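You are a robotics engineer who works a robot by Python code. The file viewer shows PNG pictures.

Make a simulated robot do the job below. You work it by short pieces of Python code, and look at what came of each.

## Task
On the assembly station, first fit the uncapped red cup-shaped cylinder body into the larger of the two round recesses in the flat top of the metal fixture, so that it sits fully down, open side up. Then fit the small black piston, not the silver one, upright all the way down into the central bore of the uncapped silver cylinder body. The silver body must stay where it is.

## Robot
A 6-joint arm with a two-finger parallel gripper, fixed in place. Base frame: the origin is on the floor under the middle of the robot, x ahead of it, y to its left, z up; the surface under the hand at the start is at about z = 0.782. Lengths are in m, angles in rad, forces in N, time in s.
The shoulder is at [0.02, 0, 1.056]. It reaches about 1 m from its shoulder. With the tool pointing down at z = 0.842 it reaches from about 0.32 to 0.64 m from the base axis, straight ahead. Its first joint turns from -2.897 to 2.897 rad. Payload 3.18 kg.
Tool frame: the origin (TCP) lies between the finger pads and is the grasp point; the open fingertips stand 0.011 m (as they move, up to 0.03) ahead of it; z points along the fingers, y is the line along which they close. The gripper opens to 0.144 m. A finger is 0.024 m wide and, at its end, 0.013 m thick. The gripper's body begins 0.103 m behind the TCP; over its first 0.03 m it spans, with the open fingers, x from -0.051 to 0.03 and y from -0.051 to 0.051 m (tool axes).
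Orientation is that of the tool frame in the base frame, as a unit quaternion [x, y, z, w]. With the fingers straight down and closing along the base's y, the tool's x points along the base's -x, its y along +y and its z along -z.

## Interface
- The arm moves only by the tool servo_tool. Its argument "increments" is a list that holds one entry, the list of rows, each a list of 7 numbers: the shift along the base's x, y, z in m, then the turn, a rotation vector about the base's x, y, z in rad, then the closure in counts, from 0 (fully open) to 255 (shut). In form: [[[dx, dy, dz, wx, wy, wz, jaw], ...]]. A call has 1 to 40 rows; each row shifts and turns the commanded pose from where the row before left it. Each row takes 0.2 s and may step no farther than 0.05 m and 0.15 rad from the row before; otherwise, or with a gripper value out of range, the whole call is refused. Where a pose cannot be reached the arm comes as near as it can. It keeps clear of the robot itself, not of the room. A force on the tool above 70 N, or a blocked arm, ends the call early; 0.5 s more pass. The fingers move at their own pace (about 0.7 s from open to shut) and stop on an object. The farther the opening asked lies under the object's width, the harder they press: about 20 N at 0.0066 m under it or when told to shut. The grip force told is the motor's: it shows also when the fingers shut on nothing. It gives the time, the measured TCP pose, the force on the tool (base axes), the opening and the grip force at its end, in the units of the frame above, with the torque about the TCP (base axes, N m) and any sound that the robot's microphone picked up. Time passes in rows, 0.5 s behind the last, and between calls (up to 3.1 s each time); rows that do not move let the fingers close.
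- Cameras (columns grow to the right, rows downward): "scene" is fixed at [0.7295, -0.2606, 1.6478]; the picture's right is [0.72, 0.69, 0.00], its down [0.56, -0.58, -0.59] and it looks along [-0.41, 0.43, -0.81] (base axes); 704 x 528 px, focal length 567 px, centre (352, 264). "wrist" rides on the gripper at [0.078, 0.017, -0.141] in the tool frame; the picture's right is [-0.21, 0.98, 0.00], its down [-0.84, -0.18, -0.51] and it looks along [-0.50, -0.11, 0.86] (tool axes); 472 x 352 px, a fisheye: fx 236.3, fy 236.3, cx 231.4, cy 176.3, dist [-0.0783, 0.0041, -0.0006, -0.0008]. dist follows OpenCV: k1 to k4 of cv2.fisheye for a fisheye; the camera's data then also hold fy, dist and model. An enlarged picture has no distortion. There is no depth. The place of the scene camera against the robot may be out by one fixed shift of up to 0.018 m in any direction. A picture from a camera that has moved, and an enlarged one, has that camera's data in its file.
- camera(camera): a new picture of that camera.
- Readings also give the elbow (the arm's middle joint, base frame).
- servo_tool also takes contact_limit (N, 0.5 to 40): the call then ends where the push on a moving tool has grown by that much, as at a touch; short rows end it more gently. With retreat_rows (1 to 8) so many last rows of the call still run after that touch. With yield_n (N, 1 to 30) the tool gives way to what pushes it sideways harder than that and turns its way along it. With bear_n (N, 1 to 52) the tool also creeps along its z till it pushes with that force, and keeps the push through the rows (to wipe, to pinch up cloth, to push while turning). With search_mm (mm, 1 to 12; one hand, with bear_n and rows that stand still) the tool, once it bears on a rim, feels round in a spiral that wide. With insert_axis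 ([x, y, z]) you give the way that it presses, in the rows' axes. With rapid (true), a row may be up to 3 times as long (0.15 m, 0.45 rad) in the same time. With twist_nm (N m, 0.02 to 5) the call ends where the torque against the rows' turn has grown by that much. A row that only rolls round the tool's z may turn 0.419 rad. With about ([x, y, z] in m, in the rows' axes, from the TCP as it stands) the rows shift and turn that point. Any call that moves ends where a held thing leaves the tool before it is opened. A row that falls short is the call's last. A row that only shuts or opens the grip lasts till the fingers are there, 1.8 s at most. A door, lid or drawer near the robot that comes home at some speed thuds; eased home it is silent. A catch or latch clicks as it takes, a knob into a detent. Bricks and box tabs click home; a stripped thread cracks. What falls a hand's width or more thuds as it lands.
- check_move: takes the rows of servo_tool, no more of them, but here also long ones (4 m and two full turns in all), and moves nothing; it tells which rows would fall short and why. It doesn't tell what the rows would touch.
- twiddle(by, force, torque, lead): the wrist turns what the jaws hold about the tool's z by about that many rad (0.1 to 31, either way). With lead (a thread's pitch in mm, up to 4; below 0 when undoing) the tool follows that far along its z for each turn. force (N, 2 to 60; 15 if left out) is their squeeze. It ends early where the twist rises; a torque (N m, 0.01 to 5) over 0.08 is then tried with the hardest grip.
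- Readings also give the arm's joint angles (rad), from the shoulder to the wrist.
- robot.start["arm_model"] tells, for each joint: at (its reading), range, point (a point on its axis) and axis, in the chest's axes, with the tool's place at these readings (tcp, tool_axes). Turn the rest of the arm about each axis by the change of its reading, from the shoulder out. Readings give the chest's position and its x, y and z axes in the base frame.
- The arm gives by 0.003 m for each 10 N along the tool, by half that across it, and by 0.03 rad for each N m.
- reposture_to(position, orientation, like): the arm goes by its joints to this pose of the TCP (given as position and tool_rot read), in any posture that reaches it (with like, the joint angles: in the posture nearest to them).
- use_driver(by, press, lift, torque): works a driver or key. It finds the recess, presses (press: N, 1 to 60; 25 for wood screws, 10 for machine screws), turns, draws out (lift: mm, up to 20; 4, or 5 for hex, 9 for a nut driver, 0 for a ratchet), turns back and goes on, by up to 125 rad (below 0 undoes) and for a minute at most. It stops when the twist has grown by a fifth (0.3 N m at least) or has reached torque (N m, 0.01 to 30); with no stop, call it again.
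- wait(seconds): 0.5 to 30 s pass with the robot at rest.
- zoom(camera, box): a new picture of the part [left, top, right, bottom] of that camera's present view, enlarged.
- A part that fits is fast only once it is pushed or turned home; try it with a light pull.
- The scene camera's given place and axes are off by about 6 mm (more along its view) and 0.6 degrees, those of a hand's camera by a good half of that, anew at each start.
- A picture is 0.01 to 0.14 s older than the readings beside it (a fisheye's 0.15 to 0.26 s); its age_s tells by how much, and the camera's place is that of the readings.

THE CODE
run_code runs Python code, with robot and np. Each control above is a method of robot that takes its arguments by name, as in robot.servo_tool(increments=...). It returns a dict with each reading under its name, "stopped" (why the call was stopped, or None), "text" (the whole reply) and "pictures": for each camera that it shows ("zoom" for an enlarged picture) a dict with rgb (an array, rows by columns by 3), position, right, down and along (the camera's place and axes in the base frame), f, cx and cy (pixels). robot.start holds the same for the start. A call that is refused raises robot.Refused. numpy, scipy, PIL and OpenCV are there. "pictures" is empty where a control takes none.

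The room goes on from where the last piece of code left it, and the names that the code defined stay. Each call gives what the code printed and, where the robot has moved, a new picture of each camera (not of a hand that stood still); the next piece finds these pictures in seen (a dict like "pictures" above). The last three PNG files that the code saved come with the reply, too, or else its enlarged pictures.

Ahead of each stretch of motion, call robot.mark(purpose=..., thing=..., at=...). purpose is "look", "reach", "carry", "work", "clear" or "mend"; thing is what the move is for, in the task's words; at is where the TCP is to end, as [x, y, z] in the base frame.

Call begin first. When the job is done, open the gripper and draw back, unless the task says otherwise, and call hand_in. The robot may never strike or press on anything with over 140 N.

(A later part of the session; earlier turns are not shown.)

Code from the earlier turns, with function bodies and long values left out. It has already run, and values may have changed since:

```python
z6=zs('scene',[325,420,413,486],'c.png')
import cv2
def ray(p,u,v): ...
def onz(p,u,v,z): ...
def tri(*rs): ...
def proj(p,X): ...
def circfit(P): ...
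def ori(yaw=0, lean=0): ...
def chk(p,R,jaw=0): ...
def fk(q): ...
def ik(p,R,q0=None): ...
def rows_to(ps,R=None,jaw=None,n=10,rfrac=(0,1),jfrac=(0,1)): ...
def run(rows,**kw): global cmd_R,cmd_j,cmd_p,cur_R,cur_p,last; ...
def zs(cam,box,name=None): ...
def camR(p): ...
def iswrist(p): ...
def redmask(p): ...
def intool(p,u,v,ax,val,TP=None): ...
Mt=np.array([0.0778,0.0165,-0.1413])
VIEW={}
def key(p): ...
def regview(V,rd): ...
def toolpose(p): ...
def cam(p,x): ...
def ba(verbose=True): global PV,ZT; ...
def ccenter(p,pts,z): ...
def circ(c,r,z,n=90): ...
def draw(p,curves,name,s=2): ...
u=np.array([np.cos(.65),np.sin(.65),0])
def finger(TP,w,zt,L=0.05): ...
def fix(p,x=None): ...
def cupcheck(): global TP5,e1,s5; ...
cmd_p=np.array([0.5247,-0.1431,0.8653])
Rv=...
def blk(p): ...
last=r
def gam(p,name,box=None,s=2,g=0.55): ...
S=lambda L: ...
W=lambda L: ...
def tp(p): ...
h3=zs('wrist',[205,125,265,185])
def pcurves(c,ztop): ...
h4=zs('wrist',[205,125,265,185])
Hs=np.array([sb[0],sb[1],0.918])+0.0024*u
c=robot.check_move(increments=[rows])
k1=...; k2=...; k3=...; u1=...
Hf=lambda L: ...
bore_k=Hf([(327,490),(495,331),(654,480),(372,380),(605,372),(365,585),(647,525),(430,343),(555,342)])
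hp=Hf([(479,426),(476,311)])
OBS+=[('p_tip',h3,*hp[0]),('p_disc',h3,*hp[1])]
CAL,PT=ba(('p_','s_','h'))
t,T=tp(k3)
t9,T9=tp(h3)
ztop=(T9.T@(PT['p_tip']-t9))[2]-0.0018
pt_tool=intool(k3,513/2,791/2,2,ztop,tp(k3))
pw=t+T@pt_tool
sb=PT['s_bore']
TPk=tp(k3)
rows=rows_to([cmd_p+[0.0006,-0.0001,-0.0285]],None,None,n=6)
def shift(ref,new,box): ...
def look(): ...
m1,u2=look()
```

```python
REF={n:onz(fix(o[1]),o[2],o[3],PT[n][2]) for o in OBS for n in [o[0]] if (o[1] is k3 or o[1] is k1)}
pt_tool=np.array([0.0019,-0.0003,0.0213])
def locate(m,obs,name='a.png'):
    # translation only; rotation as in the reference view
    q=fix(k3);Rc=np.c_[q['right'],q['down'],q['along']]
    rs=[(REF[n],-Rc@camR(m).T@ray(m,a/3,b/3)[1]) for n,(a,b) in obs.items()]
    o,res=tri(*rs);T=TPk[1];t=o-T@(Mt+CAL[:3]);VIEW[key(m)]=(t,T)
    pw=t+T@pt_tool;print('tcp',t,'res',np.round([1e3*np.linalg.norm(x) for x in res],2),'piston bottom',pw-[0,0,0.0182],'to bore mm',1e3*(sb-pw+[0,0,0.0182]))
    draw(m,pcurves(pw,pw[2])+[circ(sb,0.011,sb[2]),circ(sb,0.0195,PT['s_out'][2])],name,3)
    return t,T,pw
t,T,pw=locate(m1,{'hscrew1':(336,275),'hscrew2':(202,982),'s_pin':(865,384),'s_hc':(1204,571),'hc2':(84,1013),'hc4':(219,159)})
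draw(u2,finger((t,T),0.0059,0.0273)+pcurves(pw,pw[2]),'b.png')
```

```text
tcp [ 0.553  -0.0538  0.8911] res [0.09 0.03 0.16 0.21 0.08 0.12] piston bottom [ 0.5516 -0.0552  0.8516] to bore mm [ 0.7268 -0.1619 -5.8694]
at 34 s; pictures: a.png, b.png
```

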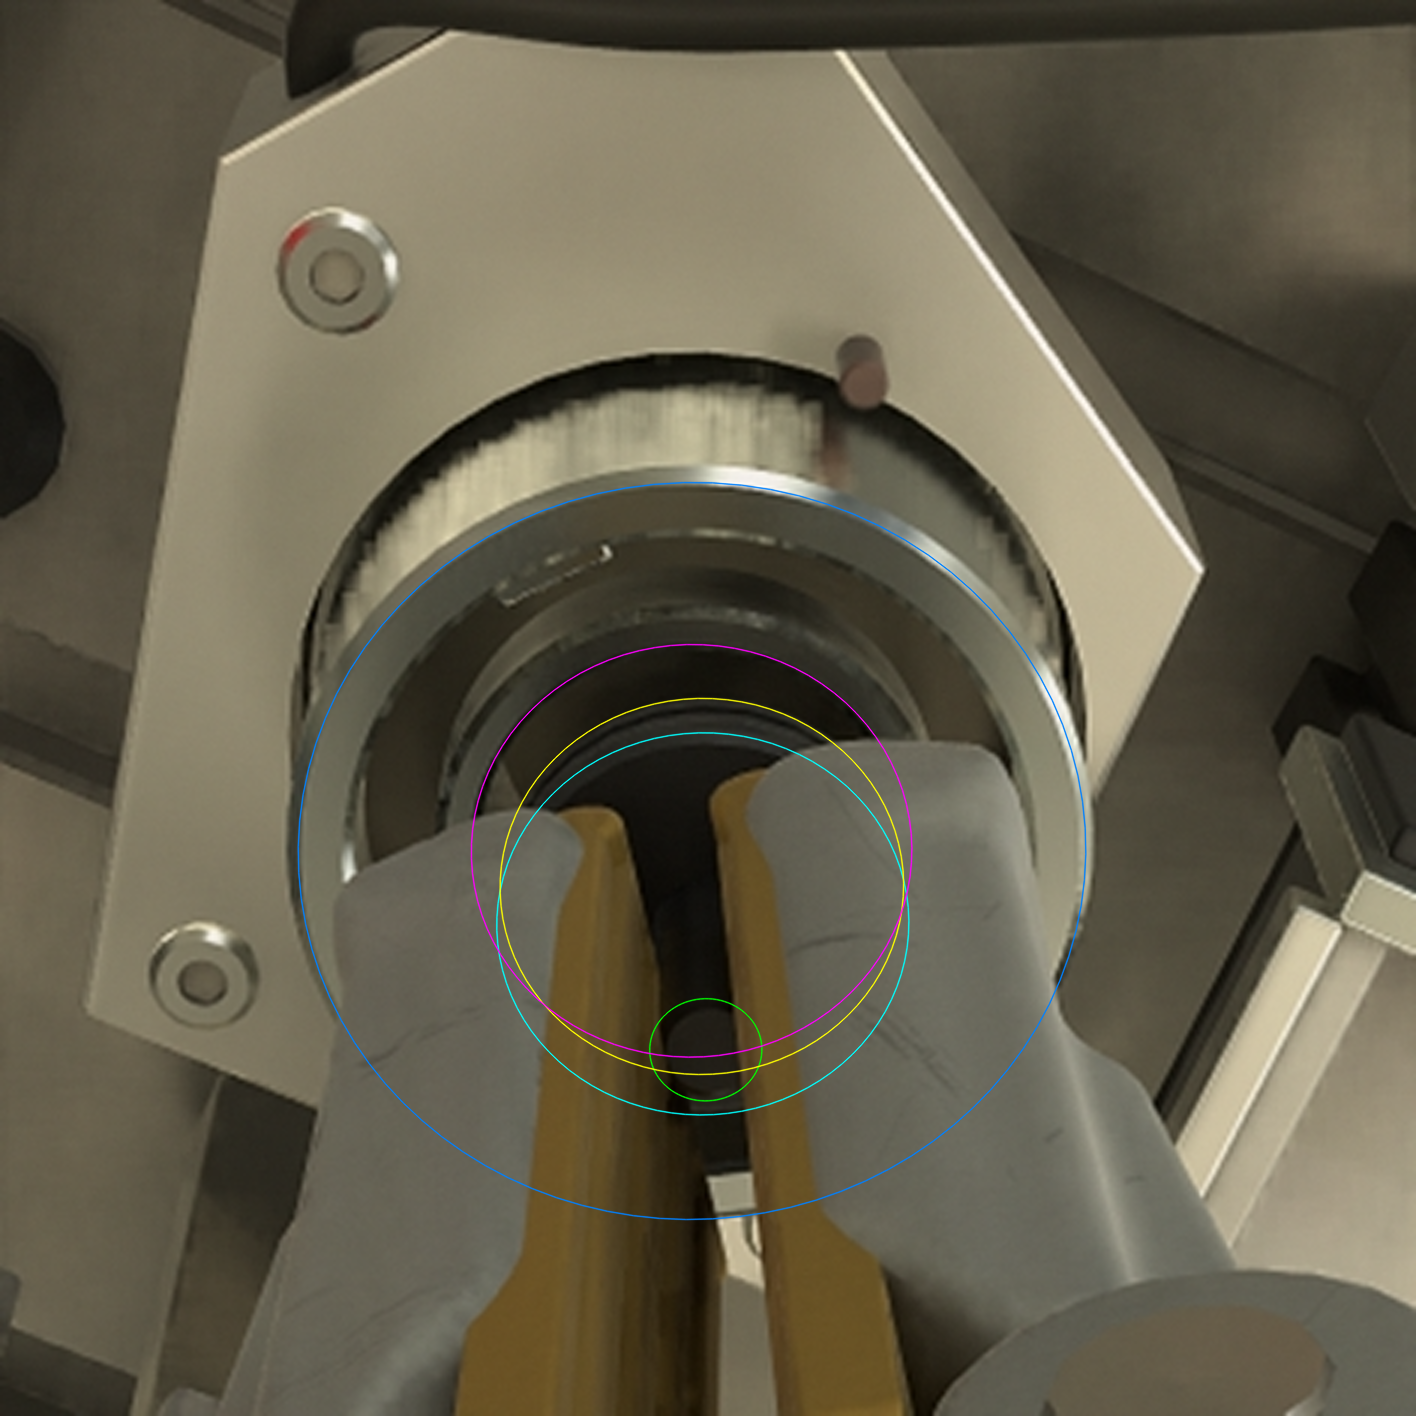

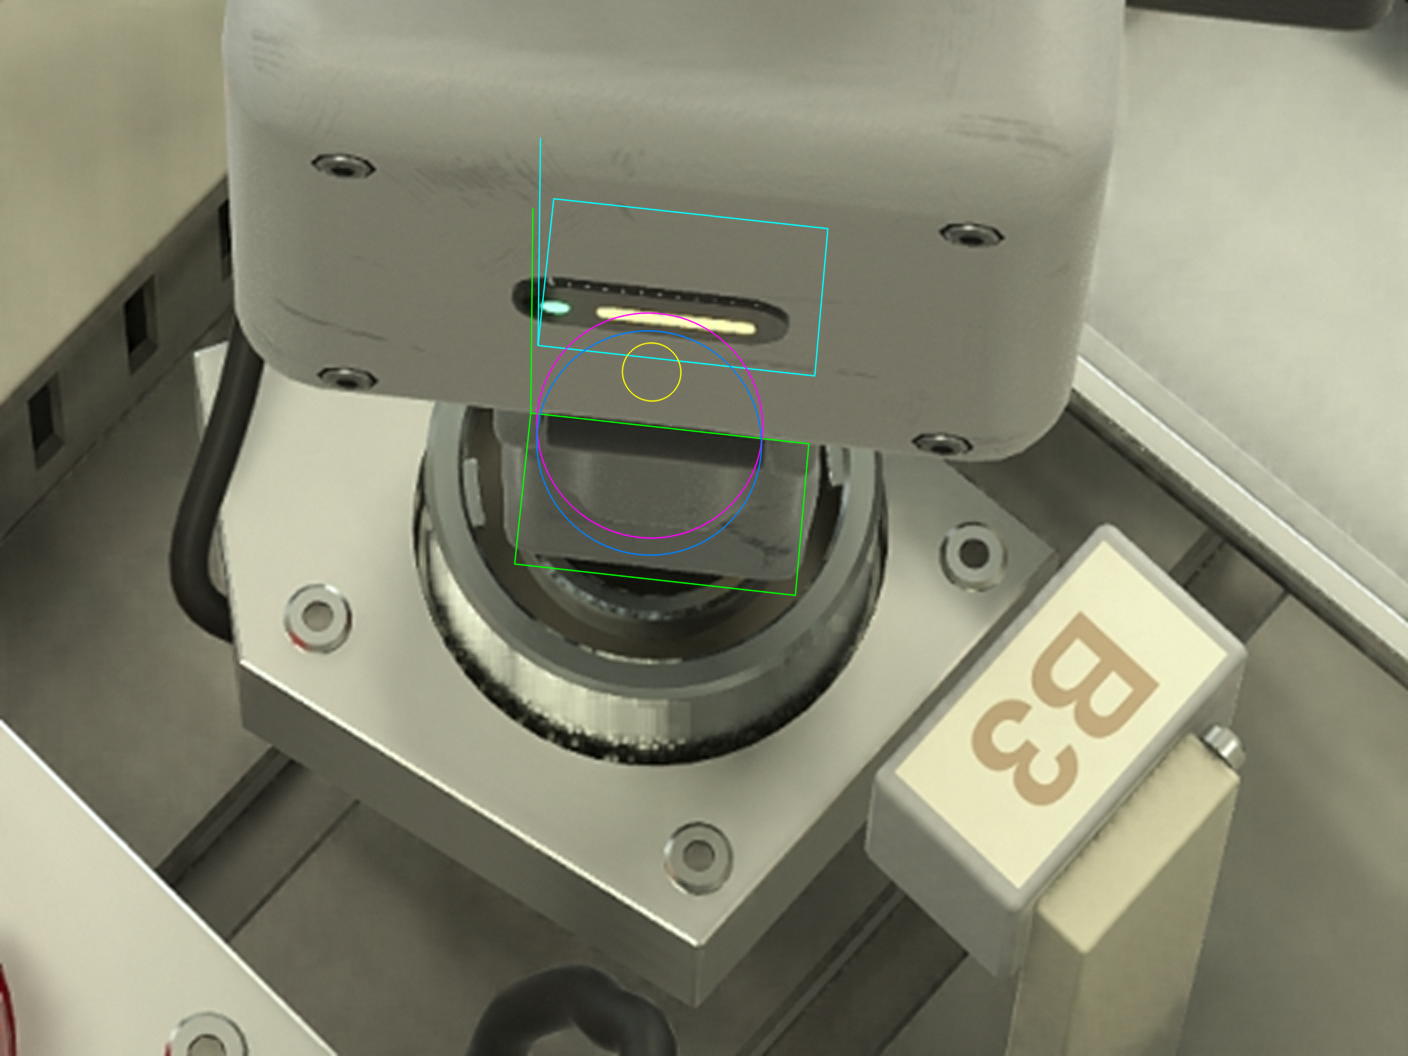

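```python
O1={'hscrew1':(336,275),'hscrew2':(202,982),'s_pin':(865,384),'s_hc':(1204,571),'hc2':(84,1013),'hc4':(219,159)}
def auto(m):
    ob={}
    for n,(a,b) in O1.items():
        x,y=int(a/3),int(b/3);s,q=shift(m1,m,(x-24,y-24,x+24,y+24))
        if q>0.8: ob[n]=(a+3*s[0],b+3*s[1])
    print(list(ob));return locate(m,ob)
r=run([[0.0004,-0.0001,-0.0015,0,0,0,255],[0.0003,-0.0001,-0.0015,0,0,0,255],[0,0,-0.001,0,0,0,255]],contact_limit=2.5)
m2,u3=look();t,T,pw=auto(m2)
```

```text
clock: 35.8
position: [0.5544, -0.0524, 0.8865]
tool_rot: [-0.319, 0.948, -0.001, 0.0]
ft_force: [-0.2, -0.6, 1.0]
moment: [-0.03, 0.0, -0.01]
grip_width: 0.0053
grip_force: 18.4
joint angles: [0.096, 0.63, 0.0, 1.681, -0.005, 0.831, -0.744]
elbow: [0.2811, -0.0272, 1.3473]
joints allow a turn about the tool's z of: [3.665, -2.269]
chest position: [0.0001, 0.0003, 1.0557]
chest axes: [[1.0, 0.0, 0.0], [0.0, 1.0, 0.0], [0.0, 0.0, 1.0]]
stopped in row 3: the force on the tool changed by as much as was asked; the commanded pose now lies on the row's line, as far along as the tool got
cmd [ 0.5552 -0.054   0.8855] err [-0.0008  0.0016  0.001 ] [-0.0019 -0.0006 -0.0008]
view [ 0.5544 -0.0526  0.8864] read [-0.      0.0002  0.0001] fk [-0.      0.0002  0.    ] cam [ 0.0002 -0.001  -0.0004]
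led shift (array([15.201 , 83.0683]), np.float32(0.9364009))
['hscrew1', 'hscrew2', 's_pin', 's_hc', 'hc2', 'hc4']
tcp [ 0.5548 -0.0535  0.8869] res [0.12 0.08 0.12 0.2  0.1  0.15] piston bottom [ 0.5535 -0.055   0.8474] to bore mm [-1.1438 -0.376  -1.722 ]
at 36 s; pictures: scene, wrist, b.png, a.png
```

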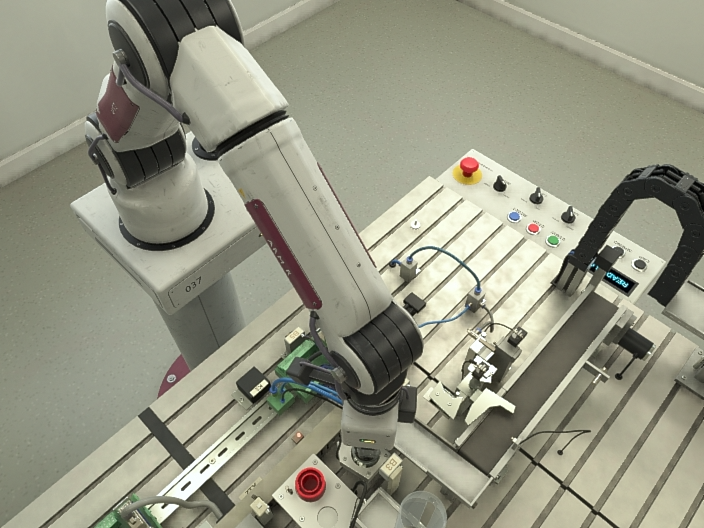

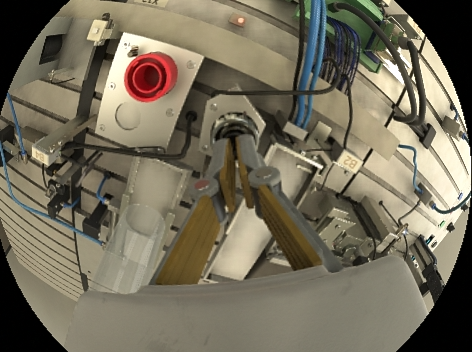

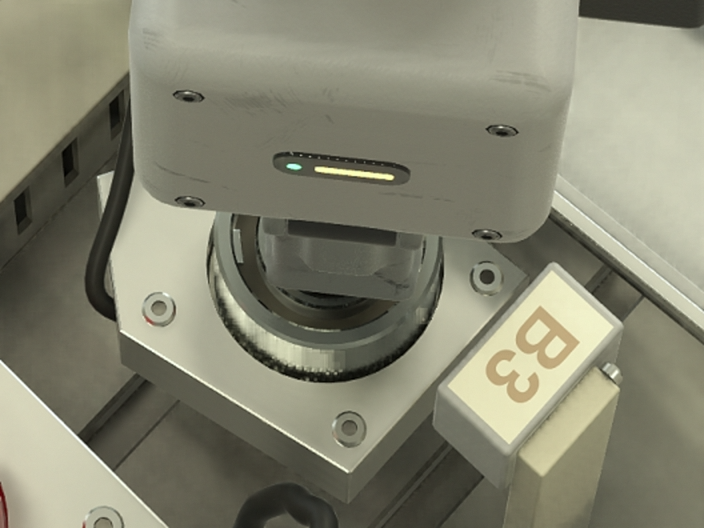

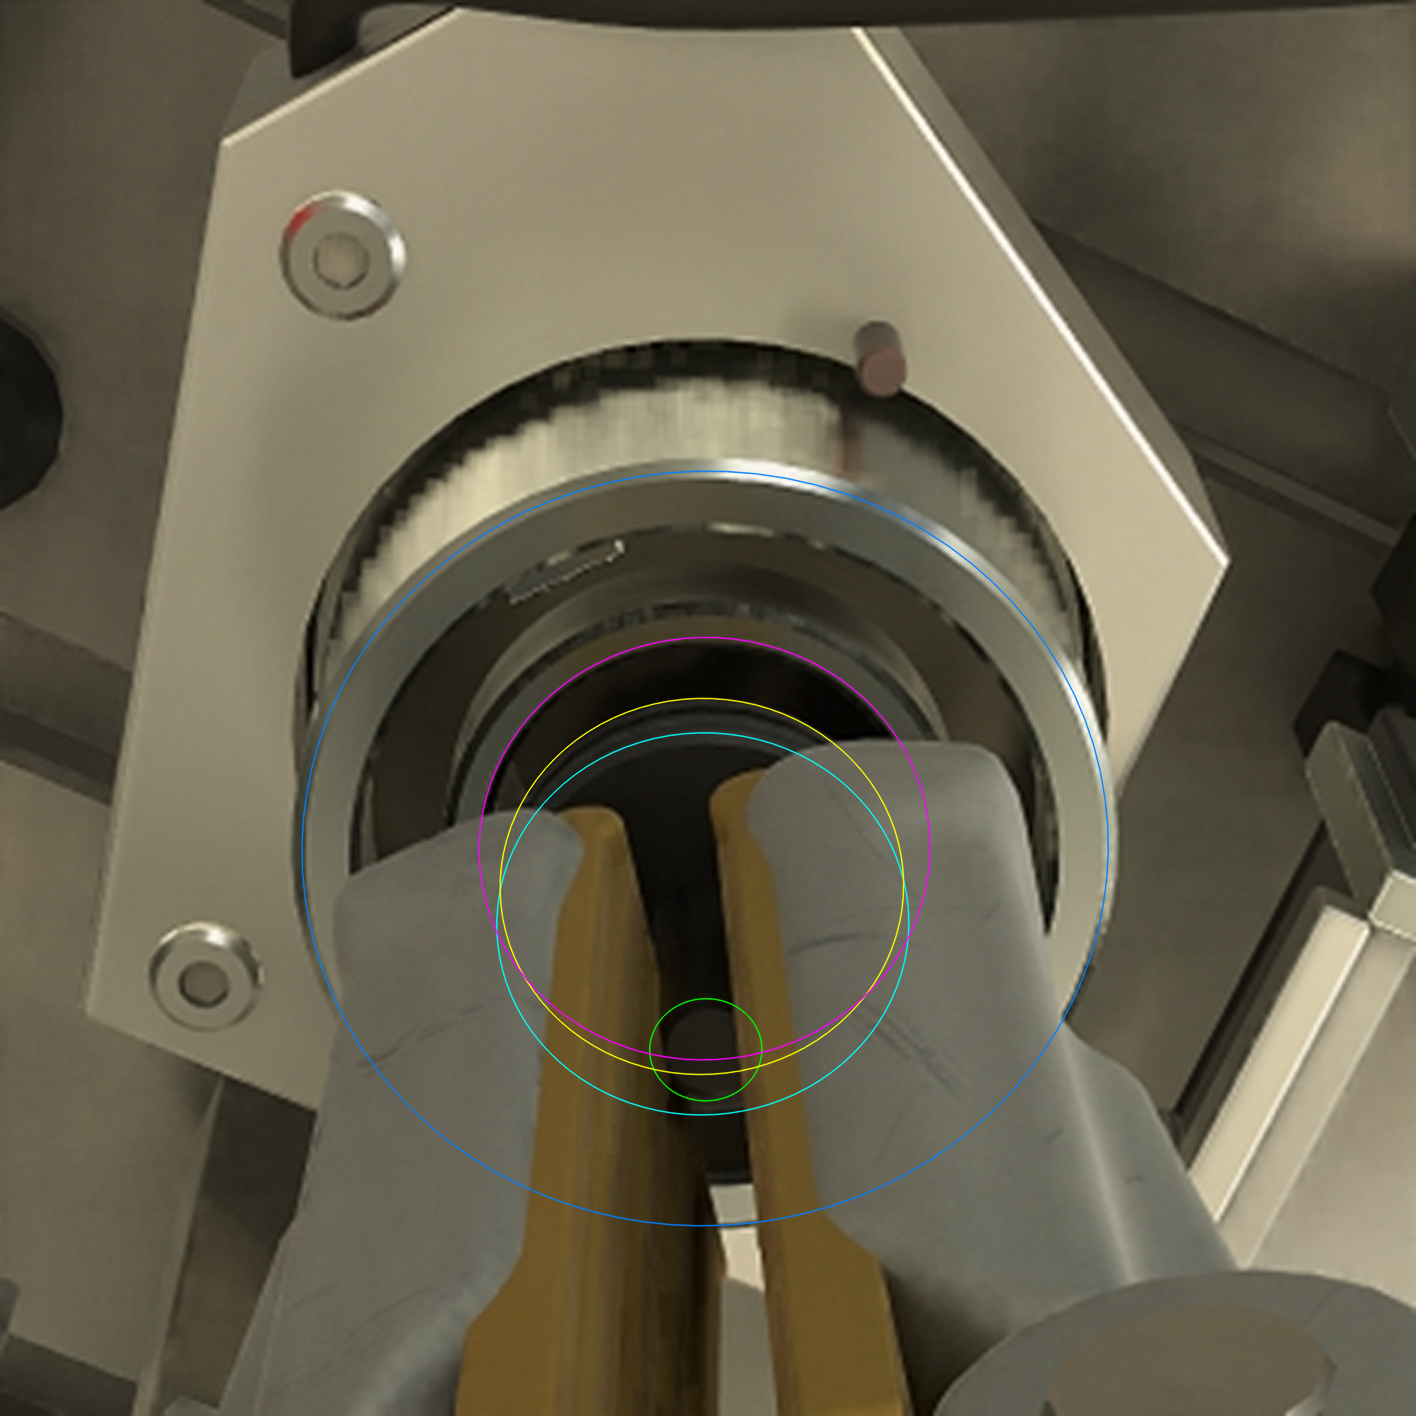

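```python
print('body shift px',shift(z6,u3,(240,325,420,352)),shift(z6,u3,(222,228,246,270)))
r=run([[-0.0006,-0.0002,0.0001,0,0,0,255],[-0.0005,-0.0002,0,0,0,0,255]])
m3,u4=look();t,T,pw=auto(m3)
print('body shift px',shift(z6,u4,(240,325,420,352)),shift(z6,u4,(222,228,246,270)))
```

```text
body shift px (array([ 0.8272, -0.2419]), np.float32(0.7683939)) (array([ 1.174 , -0.3964]), np.float32(0.9444774))
clock: 36.5
position: [0.5542, -0.0533, 0.8859]
tool_rot: [-0.319, 0.948, -0.001, 0.0]
ft_force: [0.2, -0.2, -0.3]
moment: [0.01, 0.01, 0.01]
grip_width: 0.0053
grip_force: 18.2
joint angles: [0.098, 0.63, 0.0, 1.684, -0.005, 0.827, -0.745]
elbow: [0.2821, -0.0292, 1.3509]
joints allow a turn about the tool's z of: [3.665, -2.269]
chest position: [0.0001, 0.0003, 1.0557]
chest axes: [[1.0, 0.0, 0.0], [0.0, 1.0, 0.0], [0.0, 0.0, 1.0]]
cmd [ 0.5533 -0.0528  0.8866] err [ 0.0009 -0.0005 -0.0007] [-0.0019 -0.0006 -0.0008]
view [ 0.5539 -0.0536  0.886 ] read [ 0.0003  0.0003 -0.0001] fk [ 0.      0.0001 -0.0004] cam [-0.001  -0.0013  0.0012]
led shift (array([ 9.4062, 83.7658]), np.float32(0.9251553))
['hscrew1', 'hscrew2', 's_pin', 's_hc', 'hc2', 'hc4']
tcp [ 0.5548 -0.0535  0.8869] res [0.09 0.07 0.13 0.23 0.08 0.09] piston bottom [ 0.5535 -0.055   0.8474] to bore mm [-1.1206 -0.3794 -1.6499]
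body shift px (array([ 0.653 , -0.1485]), np.float32(0.7600432)) (array([ 1.1351, -0.2615]), np.float32(0.93810976))
at 37 s; pictures: scene, wrist, b.png, a.png
```

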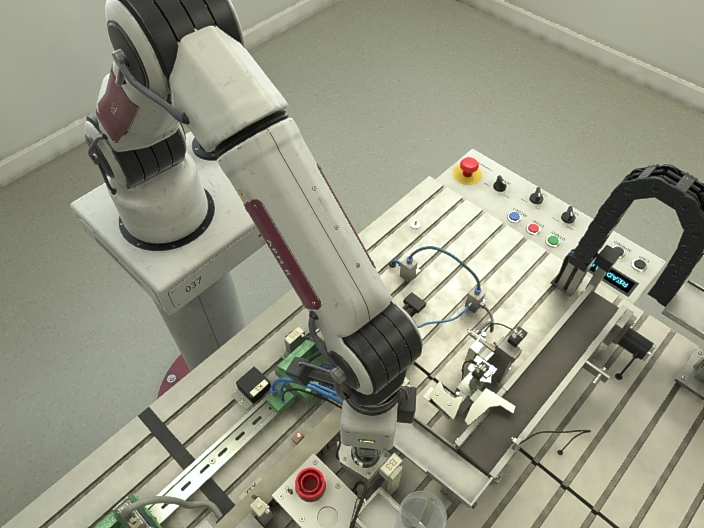

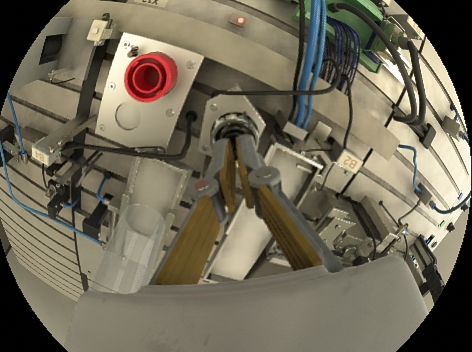

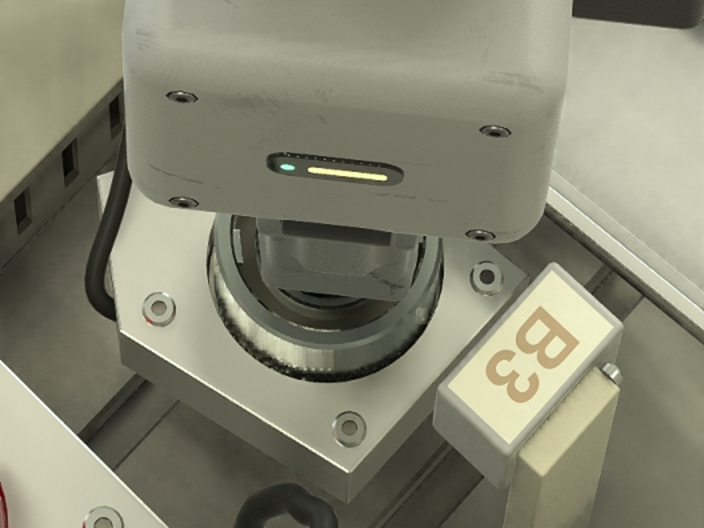

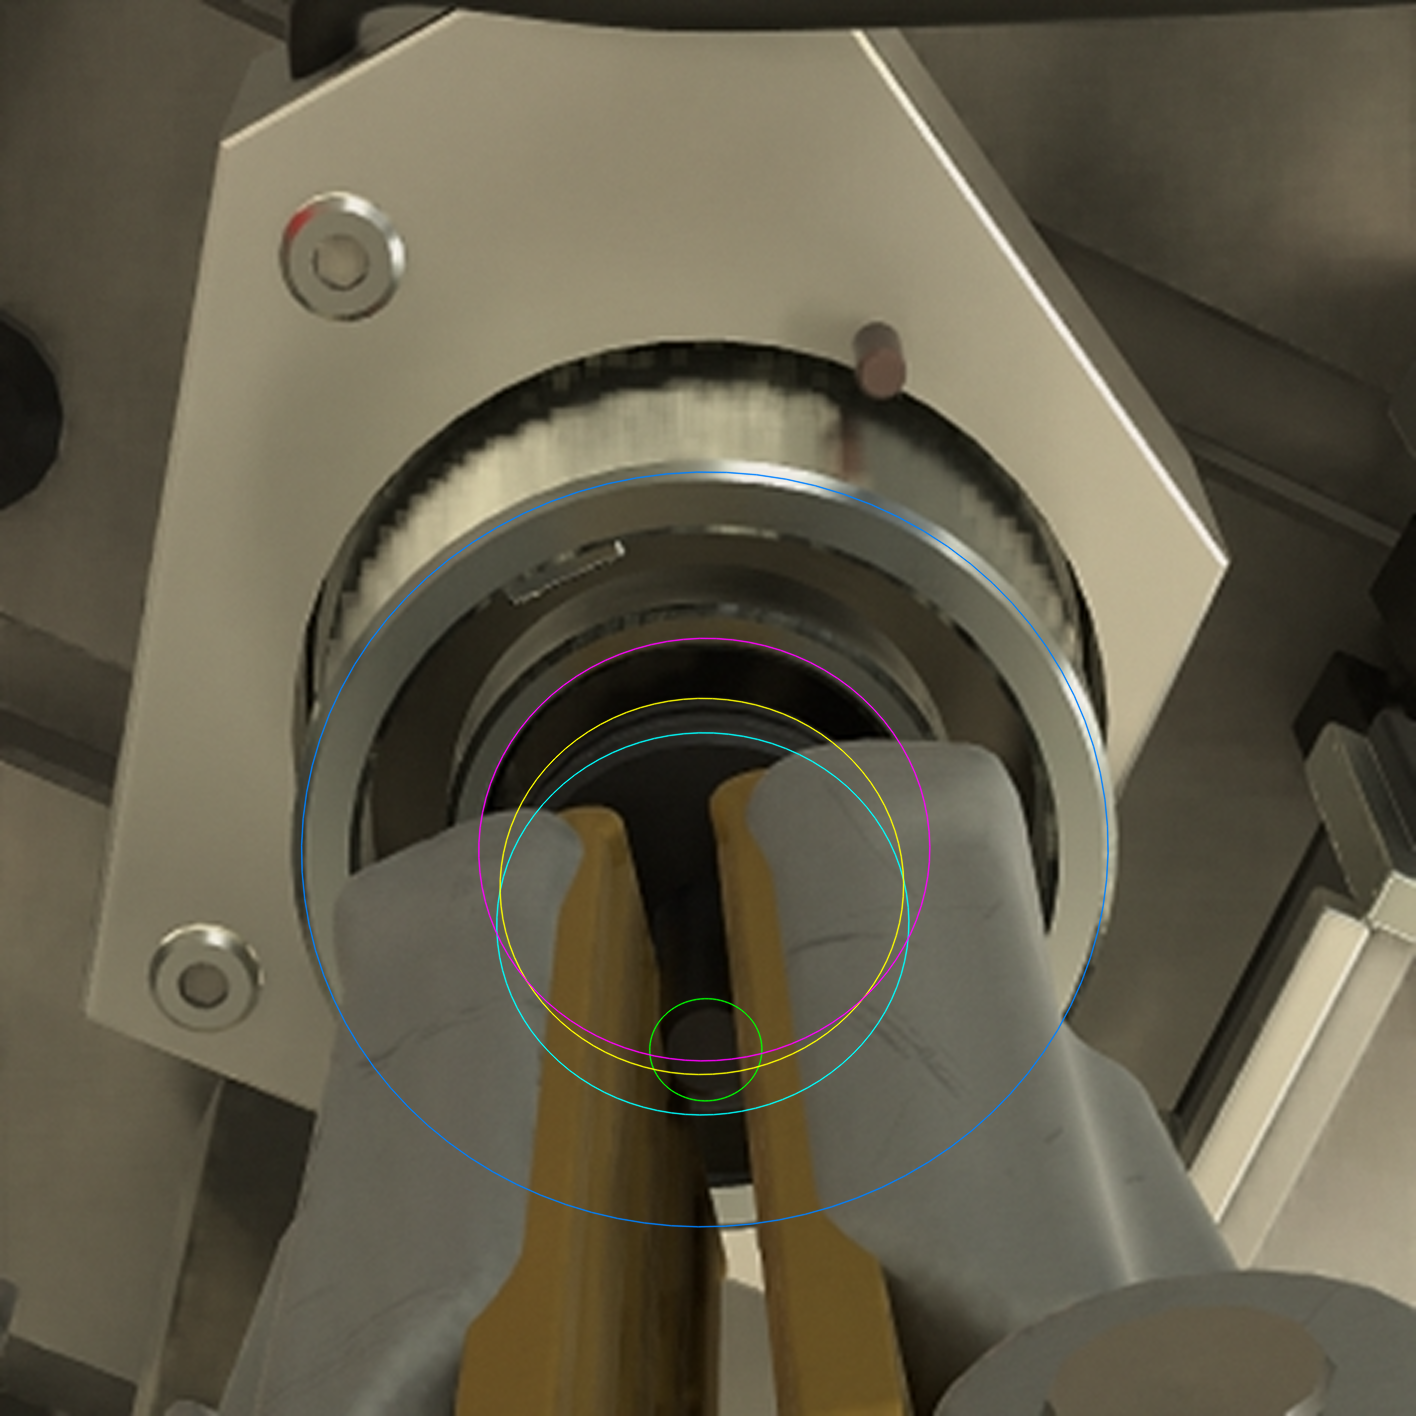

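```python
m3,u4=look();t,T,pw=auto(m3);print(m3['age_s'])
print('body shift px',shift(z6,u4,(222,228,246,270)))
print('finger shift',shift(u3,u4,(290,262,400,288)),shift(u2,u4,(280,245,385,272)))
```

```text
view [ 0.5539 -0.0536  0.886 ] read [ 0.0003  0.0003 -0.0001] fk [ 0.      0.0001 -0.0004] cam [-0.001  -0.0013  0.0012]
led shift (array([ 9.4023, 83.7644]), np.float32(0.92525226))
['hscrew1', 'hscrew2', 's_pin', 's_hc', 'hc2', 'hc4']
tcp [ 0.5548 -0.0535  0.8869] res [0.09 0.07 0.13 0.23 0.08 0.09] piston bottom [ 0.5535 -0.055   0.8474] to bore mm [-1.1202 -0.3793 -1.651 ]
0.215
body shift px (array([ 1.1363, -0.2686]), np.float32(0.9374315))
finger shift (array([-5.1943,  0.0263]), np.float32(0.9392799)) (array([ 8.573 , 11.1111]), np.float32(0.9159014))
at 37 s; pictures: b.png, a.png
```

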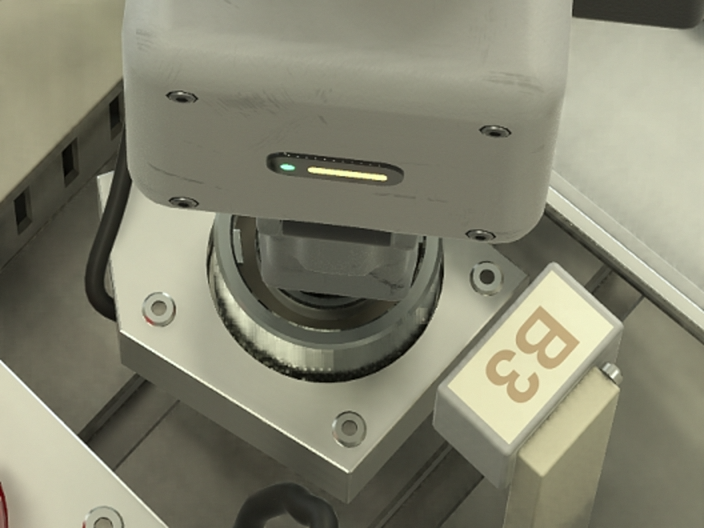

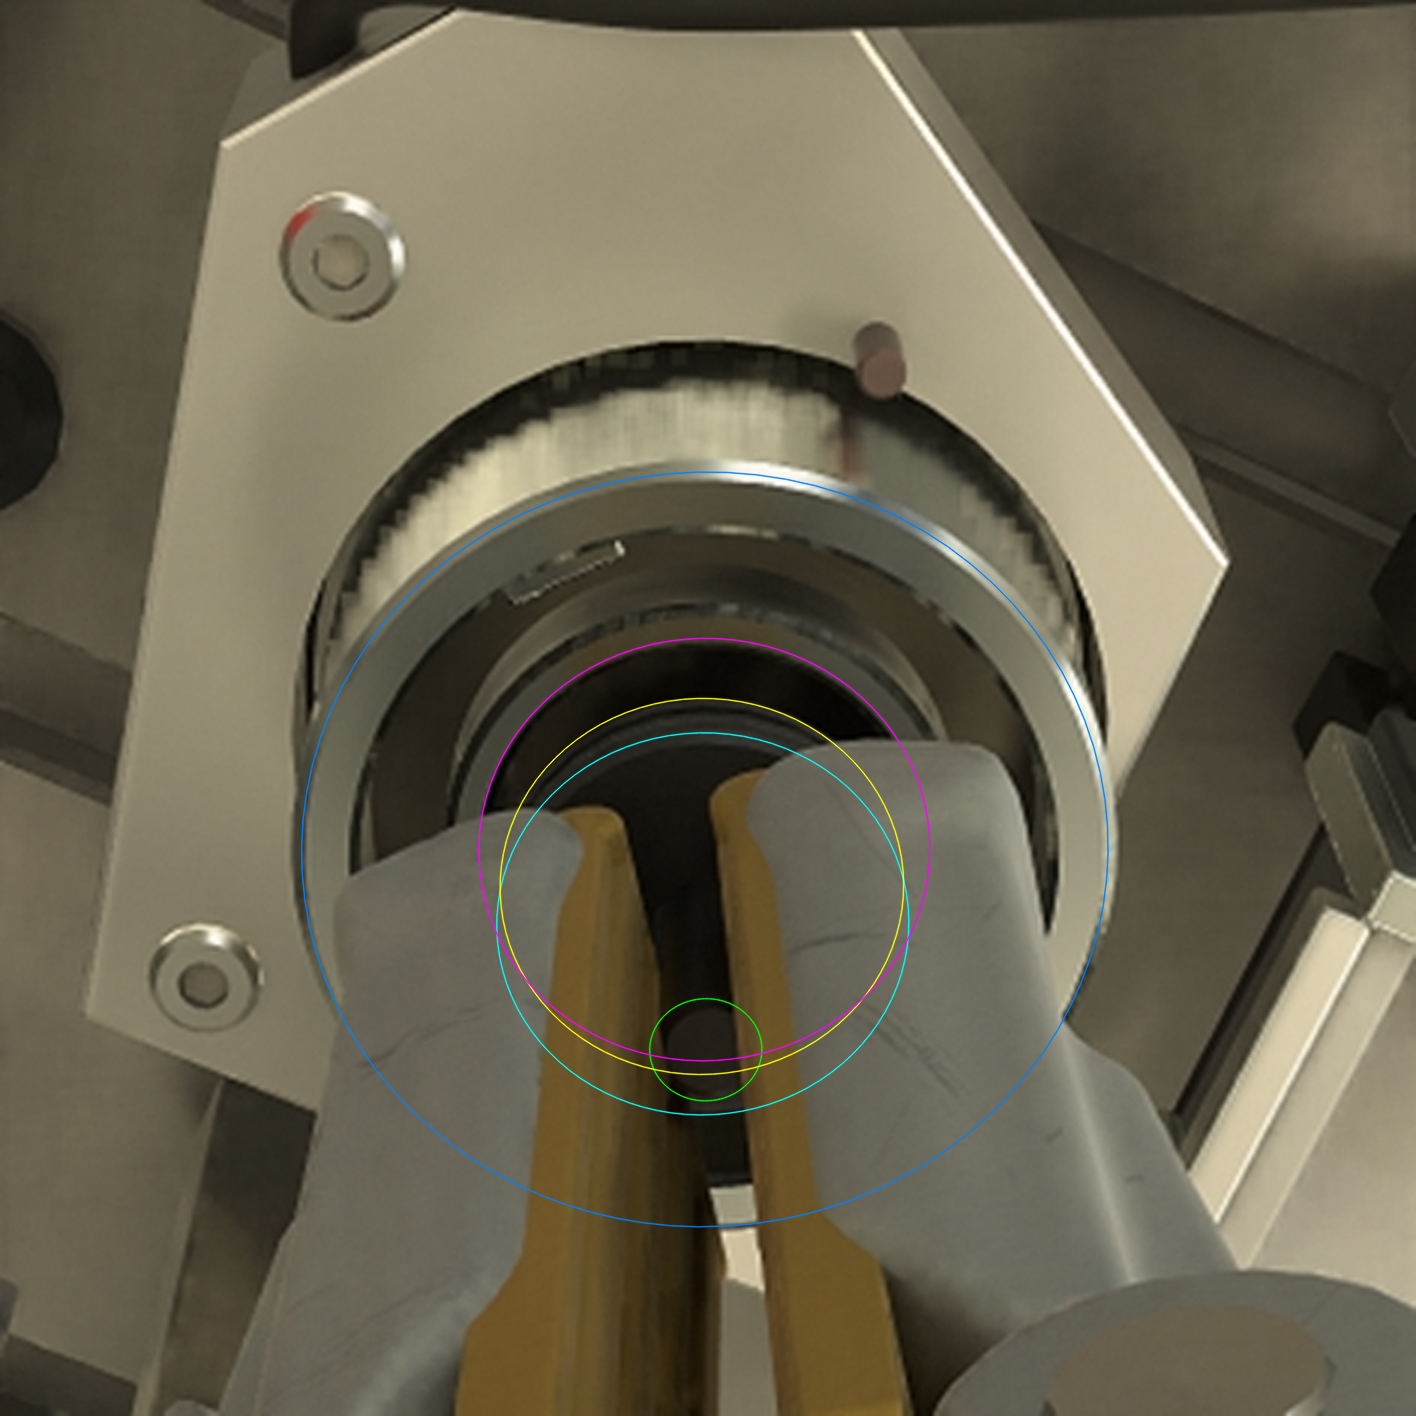

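```python
last=robot.wait(seconds=0.5);print(last['text'])
m3,u4=look();t,T,pw=auto(m3)
print('body shift px',shift(z6,u4,(222,228,246,270)))
print('finger shift',shift(u3,u4,(290,262,400,288)),shift(u2,u4,(280,245,385,272)))
```

```text
clock: 37.0
position: [0.5541, -0.0534, 0.8857]
tool_rot: [-0.319, 0.948, -0.001, 0.0]
ft_force: [0.6, -0.5, -0.6]
mean force: [0.15, 0.13, 0.1]
moment: [-0.01, 0.01, 0.01]
grip_width: 0.0053
grip_force: 17.9
joint angles: [0.098, 0.63, 0.0, 1.684, -0.005, 0.827, -0.745]
elbow: [0.2825, -0.0232, 1.3498]
chest position: [0.0001, 0.0003, 1.0557]
chest axes: [[1.0, 0.0, 0.0], [0.0, 1.0, 0.0], [0.0, 0.0, 1.0]]
view [ 0.5539 -0.0536  0.8858] read [ 0.0002  0.0002 -0.0001] fk [ 0.0001  0.0002 -0.0003] cam [-0.001  -0.0013  0.0011]
led shift (array([ 8.0471, 85.6902]), np.float32(0.91084856))
['hscrew1', 'hscrew2', 's_pin', 's_hc', 'hc2', 'hc4']
tcp [ 0.554  -0.0542  0.8858] res [0.08 0.05 0.16 0.22 0.04 0.09] piston bottom [ 0.5526 -0.0557  0.8463] to bore mm [-0.3006  0.3294 -0.6322]
body shift px (array([ 1.1367, -0.2795]), np.float32(0.93842083))
finger shift (array([-6.6981,  1.6194]), np.float32(0.90754175)) (array([ 7.0294, 12.8614]), np.float32(0.9390277))
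at 37 s; pictures: scene, wrist, b.png, a.png
```

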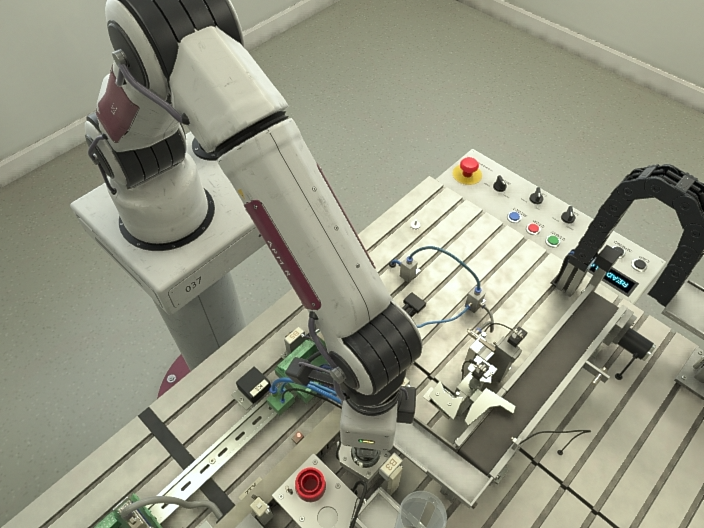

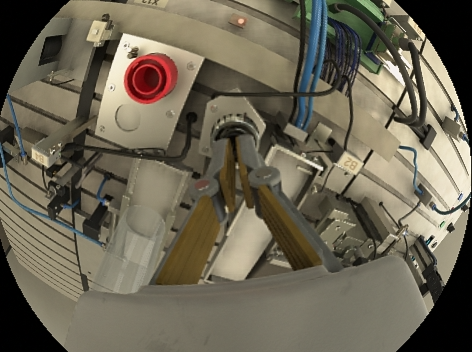

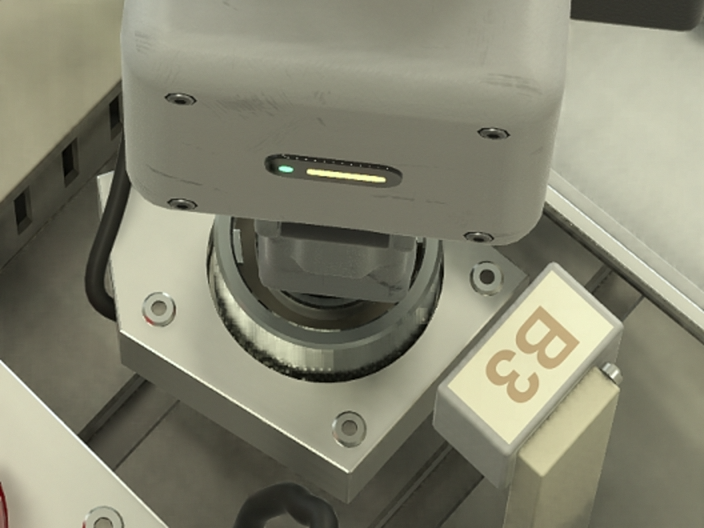

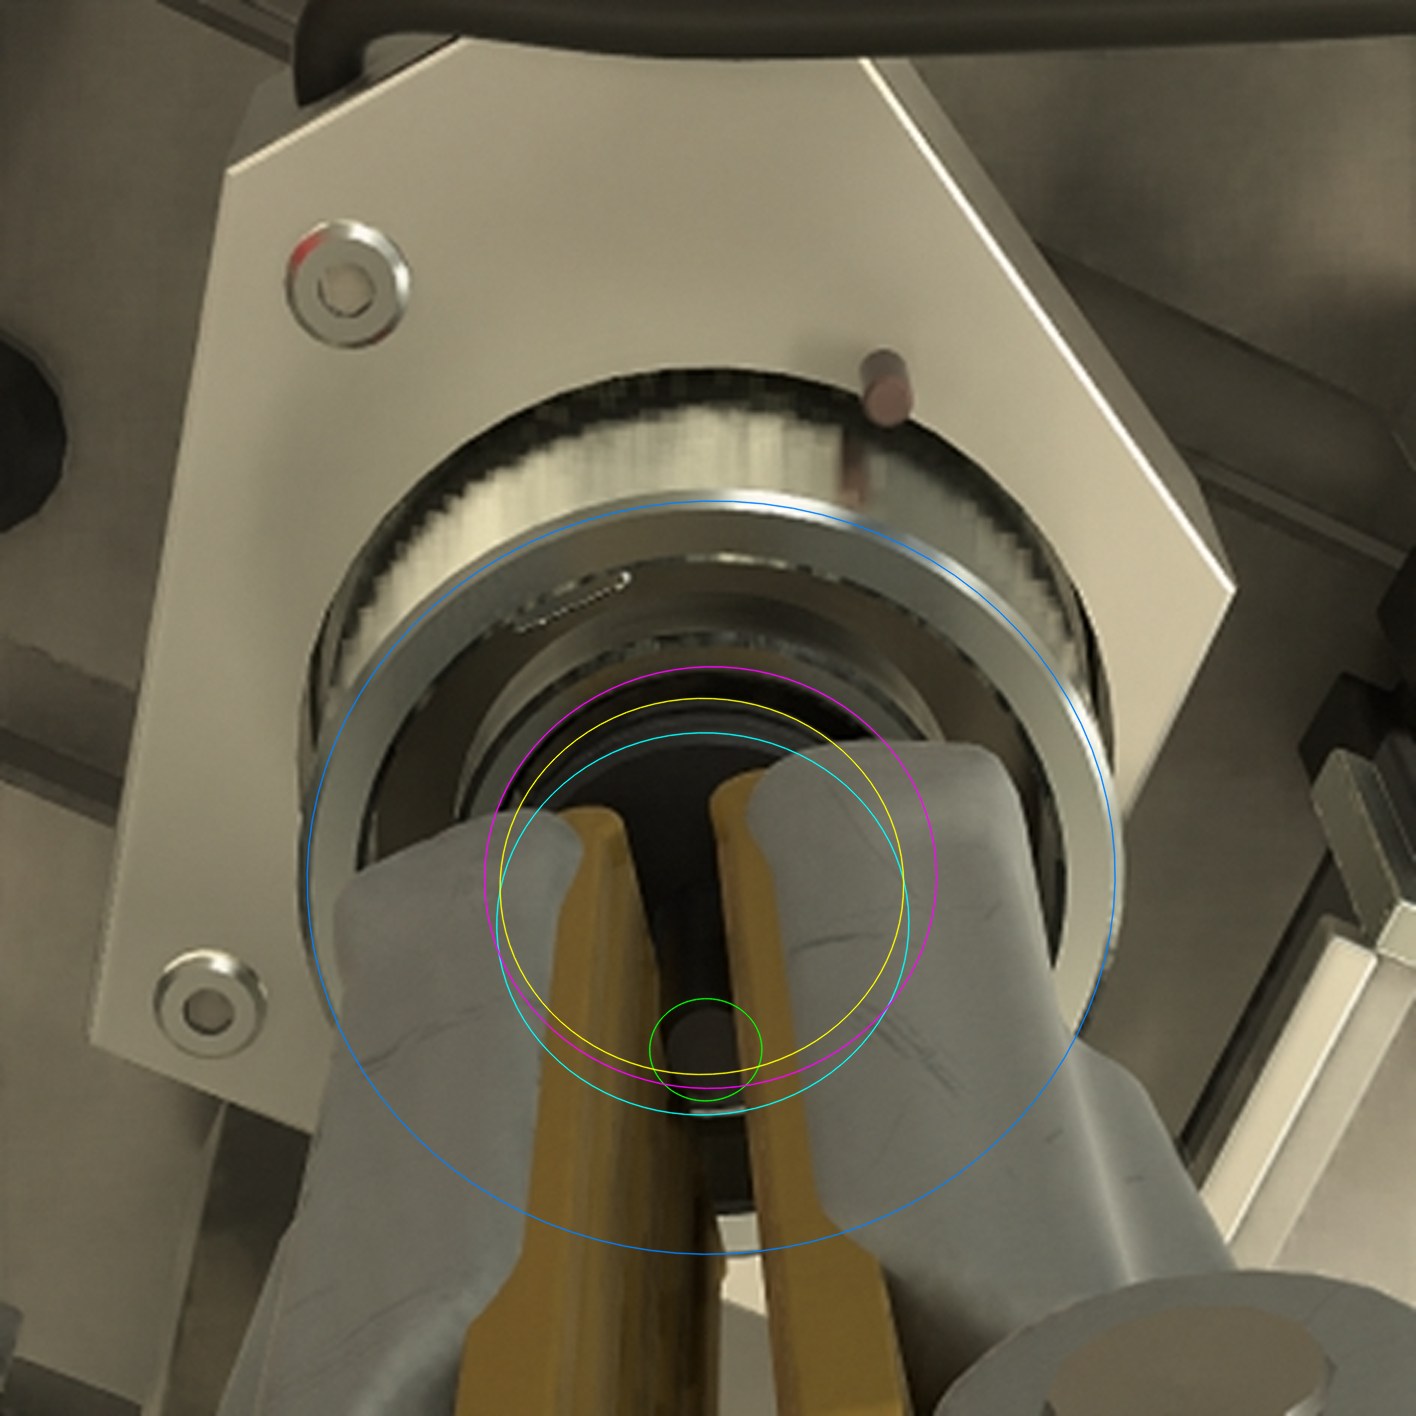

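```python
rows=[[-0.0002,0.0003,-0.0012,0,0,0,255]]+[[0,0,-0.0015,0,0,0,255]]*4+[[0,0,-0.001,0,0,0,255]]
r=run(rows,contact_limit=3)
m1_old=m1
m4,u5=look();t,T,pw=auto(m4);gam(m4,'c.png',s=2,g=0.55)
print('body shift px',shift(z6,u5,(240,325,420,352)))
```

```text
clock: 38.6
position: [0.5533, -0.0539, 0.88]
tool_rot: [-0.319, 0.948, -0.001, 0.0]
ft_force: [0.3, 1.5, -0.1]
moment: [0.02, 0.0, 0.0]
grip_width: 0.0053
grip_force: 18.0
joint angles: [0.098, 0.639, 0.0, 1.689, -0.005, 0.812, -0.744]
elbow: [0.2833, -0.027, 1.348]
joints allow a turn about the tool's z of: [3.665, -2.269]
chest position: [0.0001, 0.0003, 1.0557]
chest axes: [[1.0, 0.0, 0.0], [0.0, 1.0, 0.0], [0.0, 0.0, 1.0]]
cmd [ 0.5531 -0.0525  0.8784] err [ 0.0002 -0.0014  0.0016] [-0.0019 -0.0006 -0.0008]
view [ 0.5535 -0.0535  0.8799] read [-0.0002 -0.0004  0.0001] fk [ 0.0005  0.0001 -0.0005] cam [-0.0004  0.0011  0.0007]
led shift (array([ 8.4436, 96.9594]), np.float32(0.90634894))
['hscrew1', 'hscrew2', 's_pin', 's_hc', 'hc2', 'hc4']
tcp [ 0.5786 -0.0528  0.8105] res [ 5.9   8.7  14.01 20.17 40.74  7.03] piston bottom [ 0.5772 -0.0543  0.771 ] to bore mm [-24.8876  -1.0756  74.6883]
body shift px (array([ 0.6165, -0.1231]), np.float32(0.77004707))
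at 39 s; pictures: scene, wrist, b.png, a.png, c.png
```

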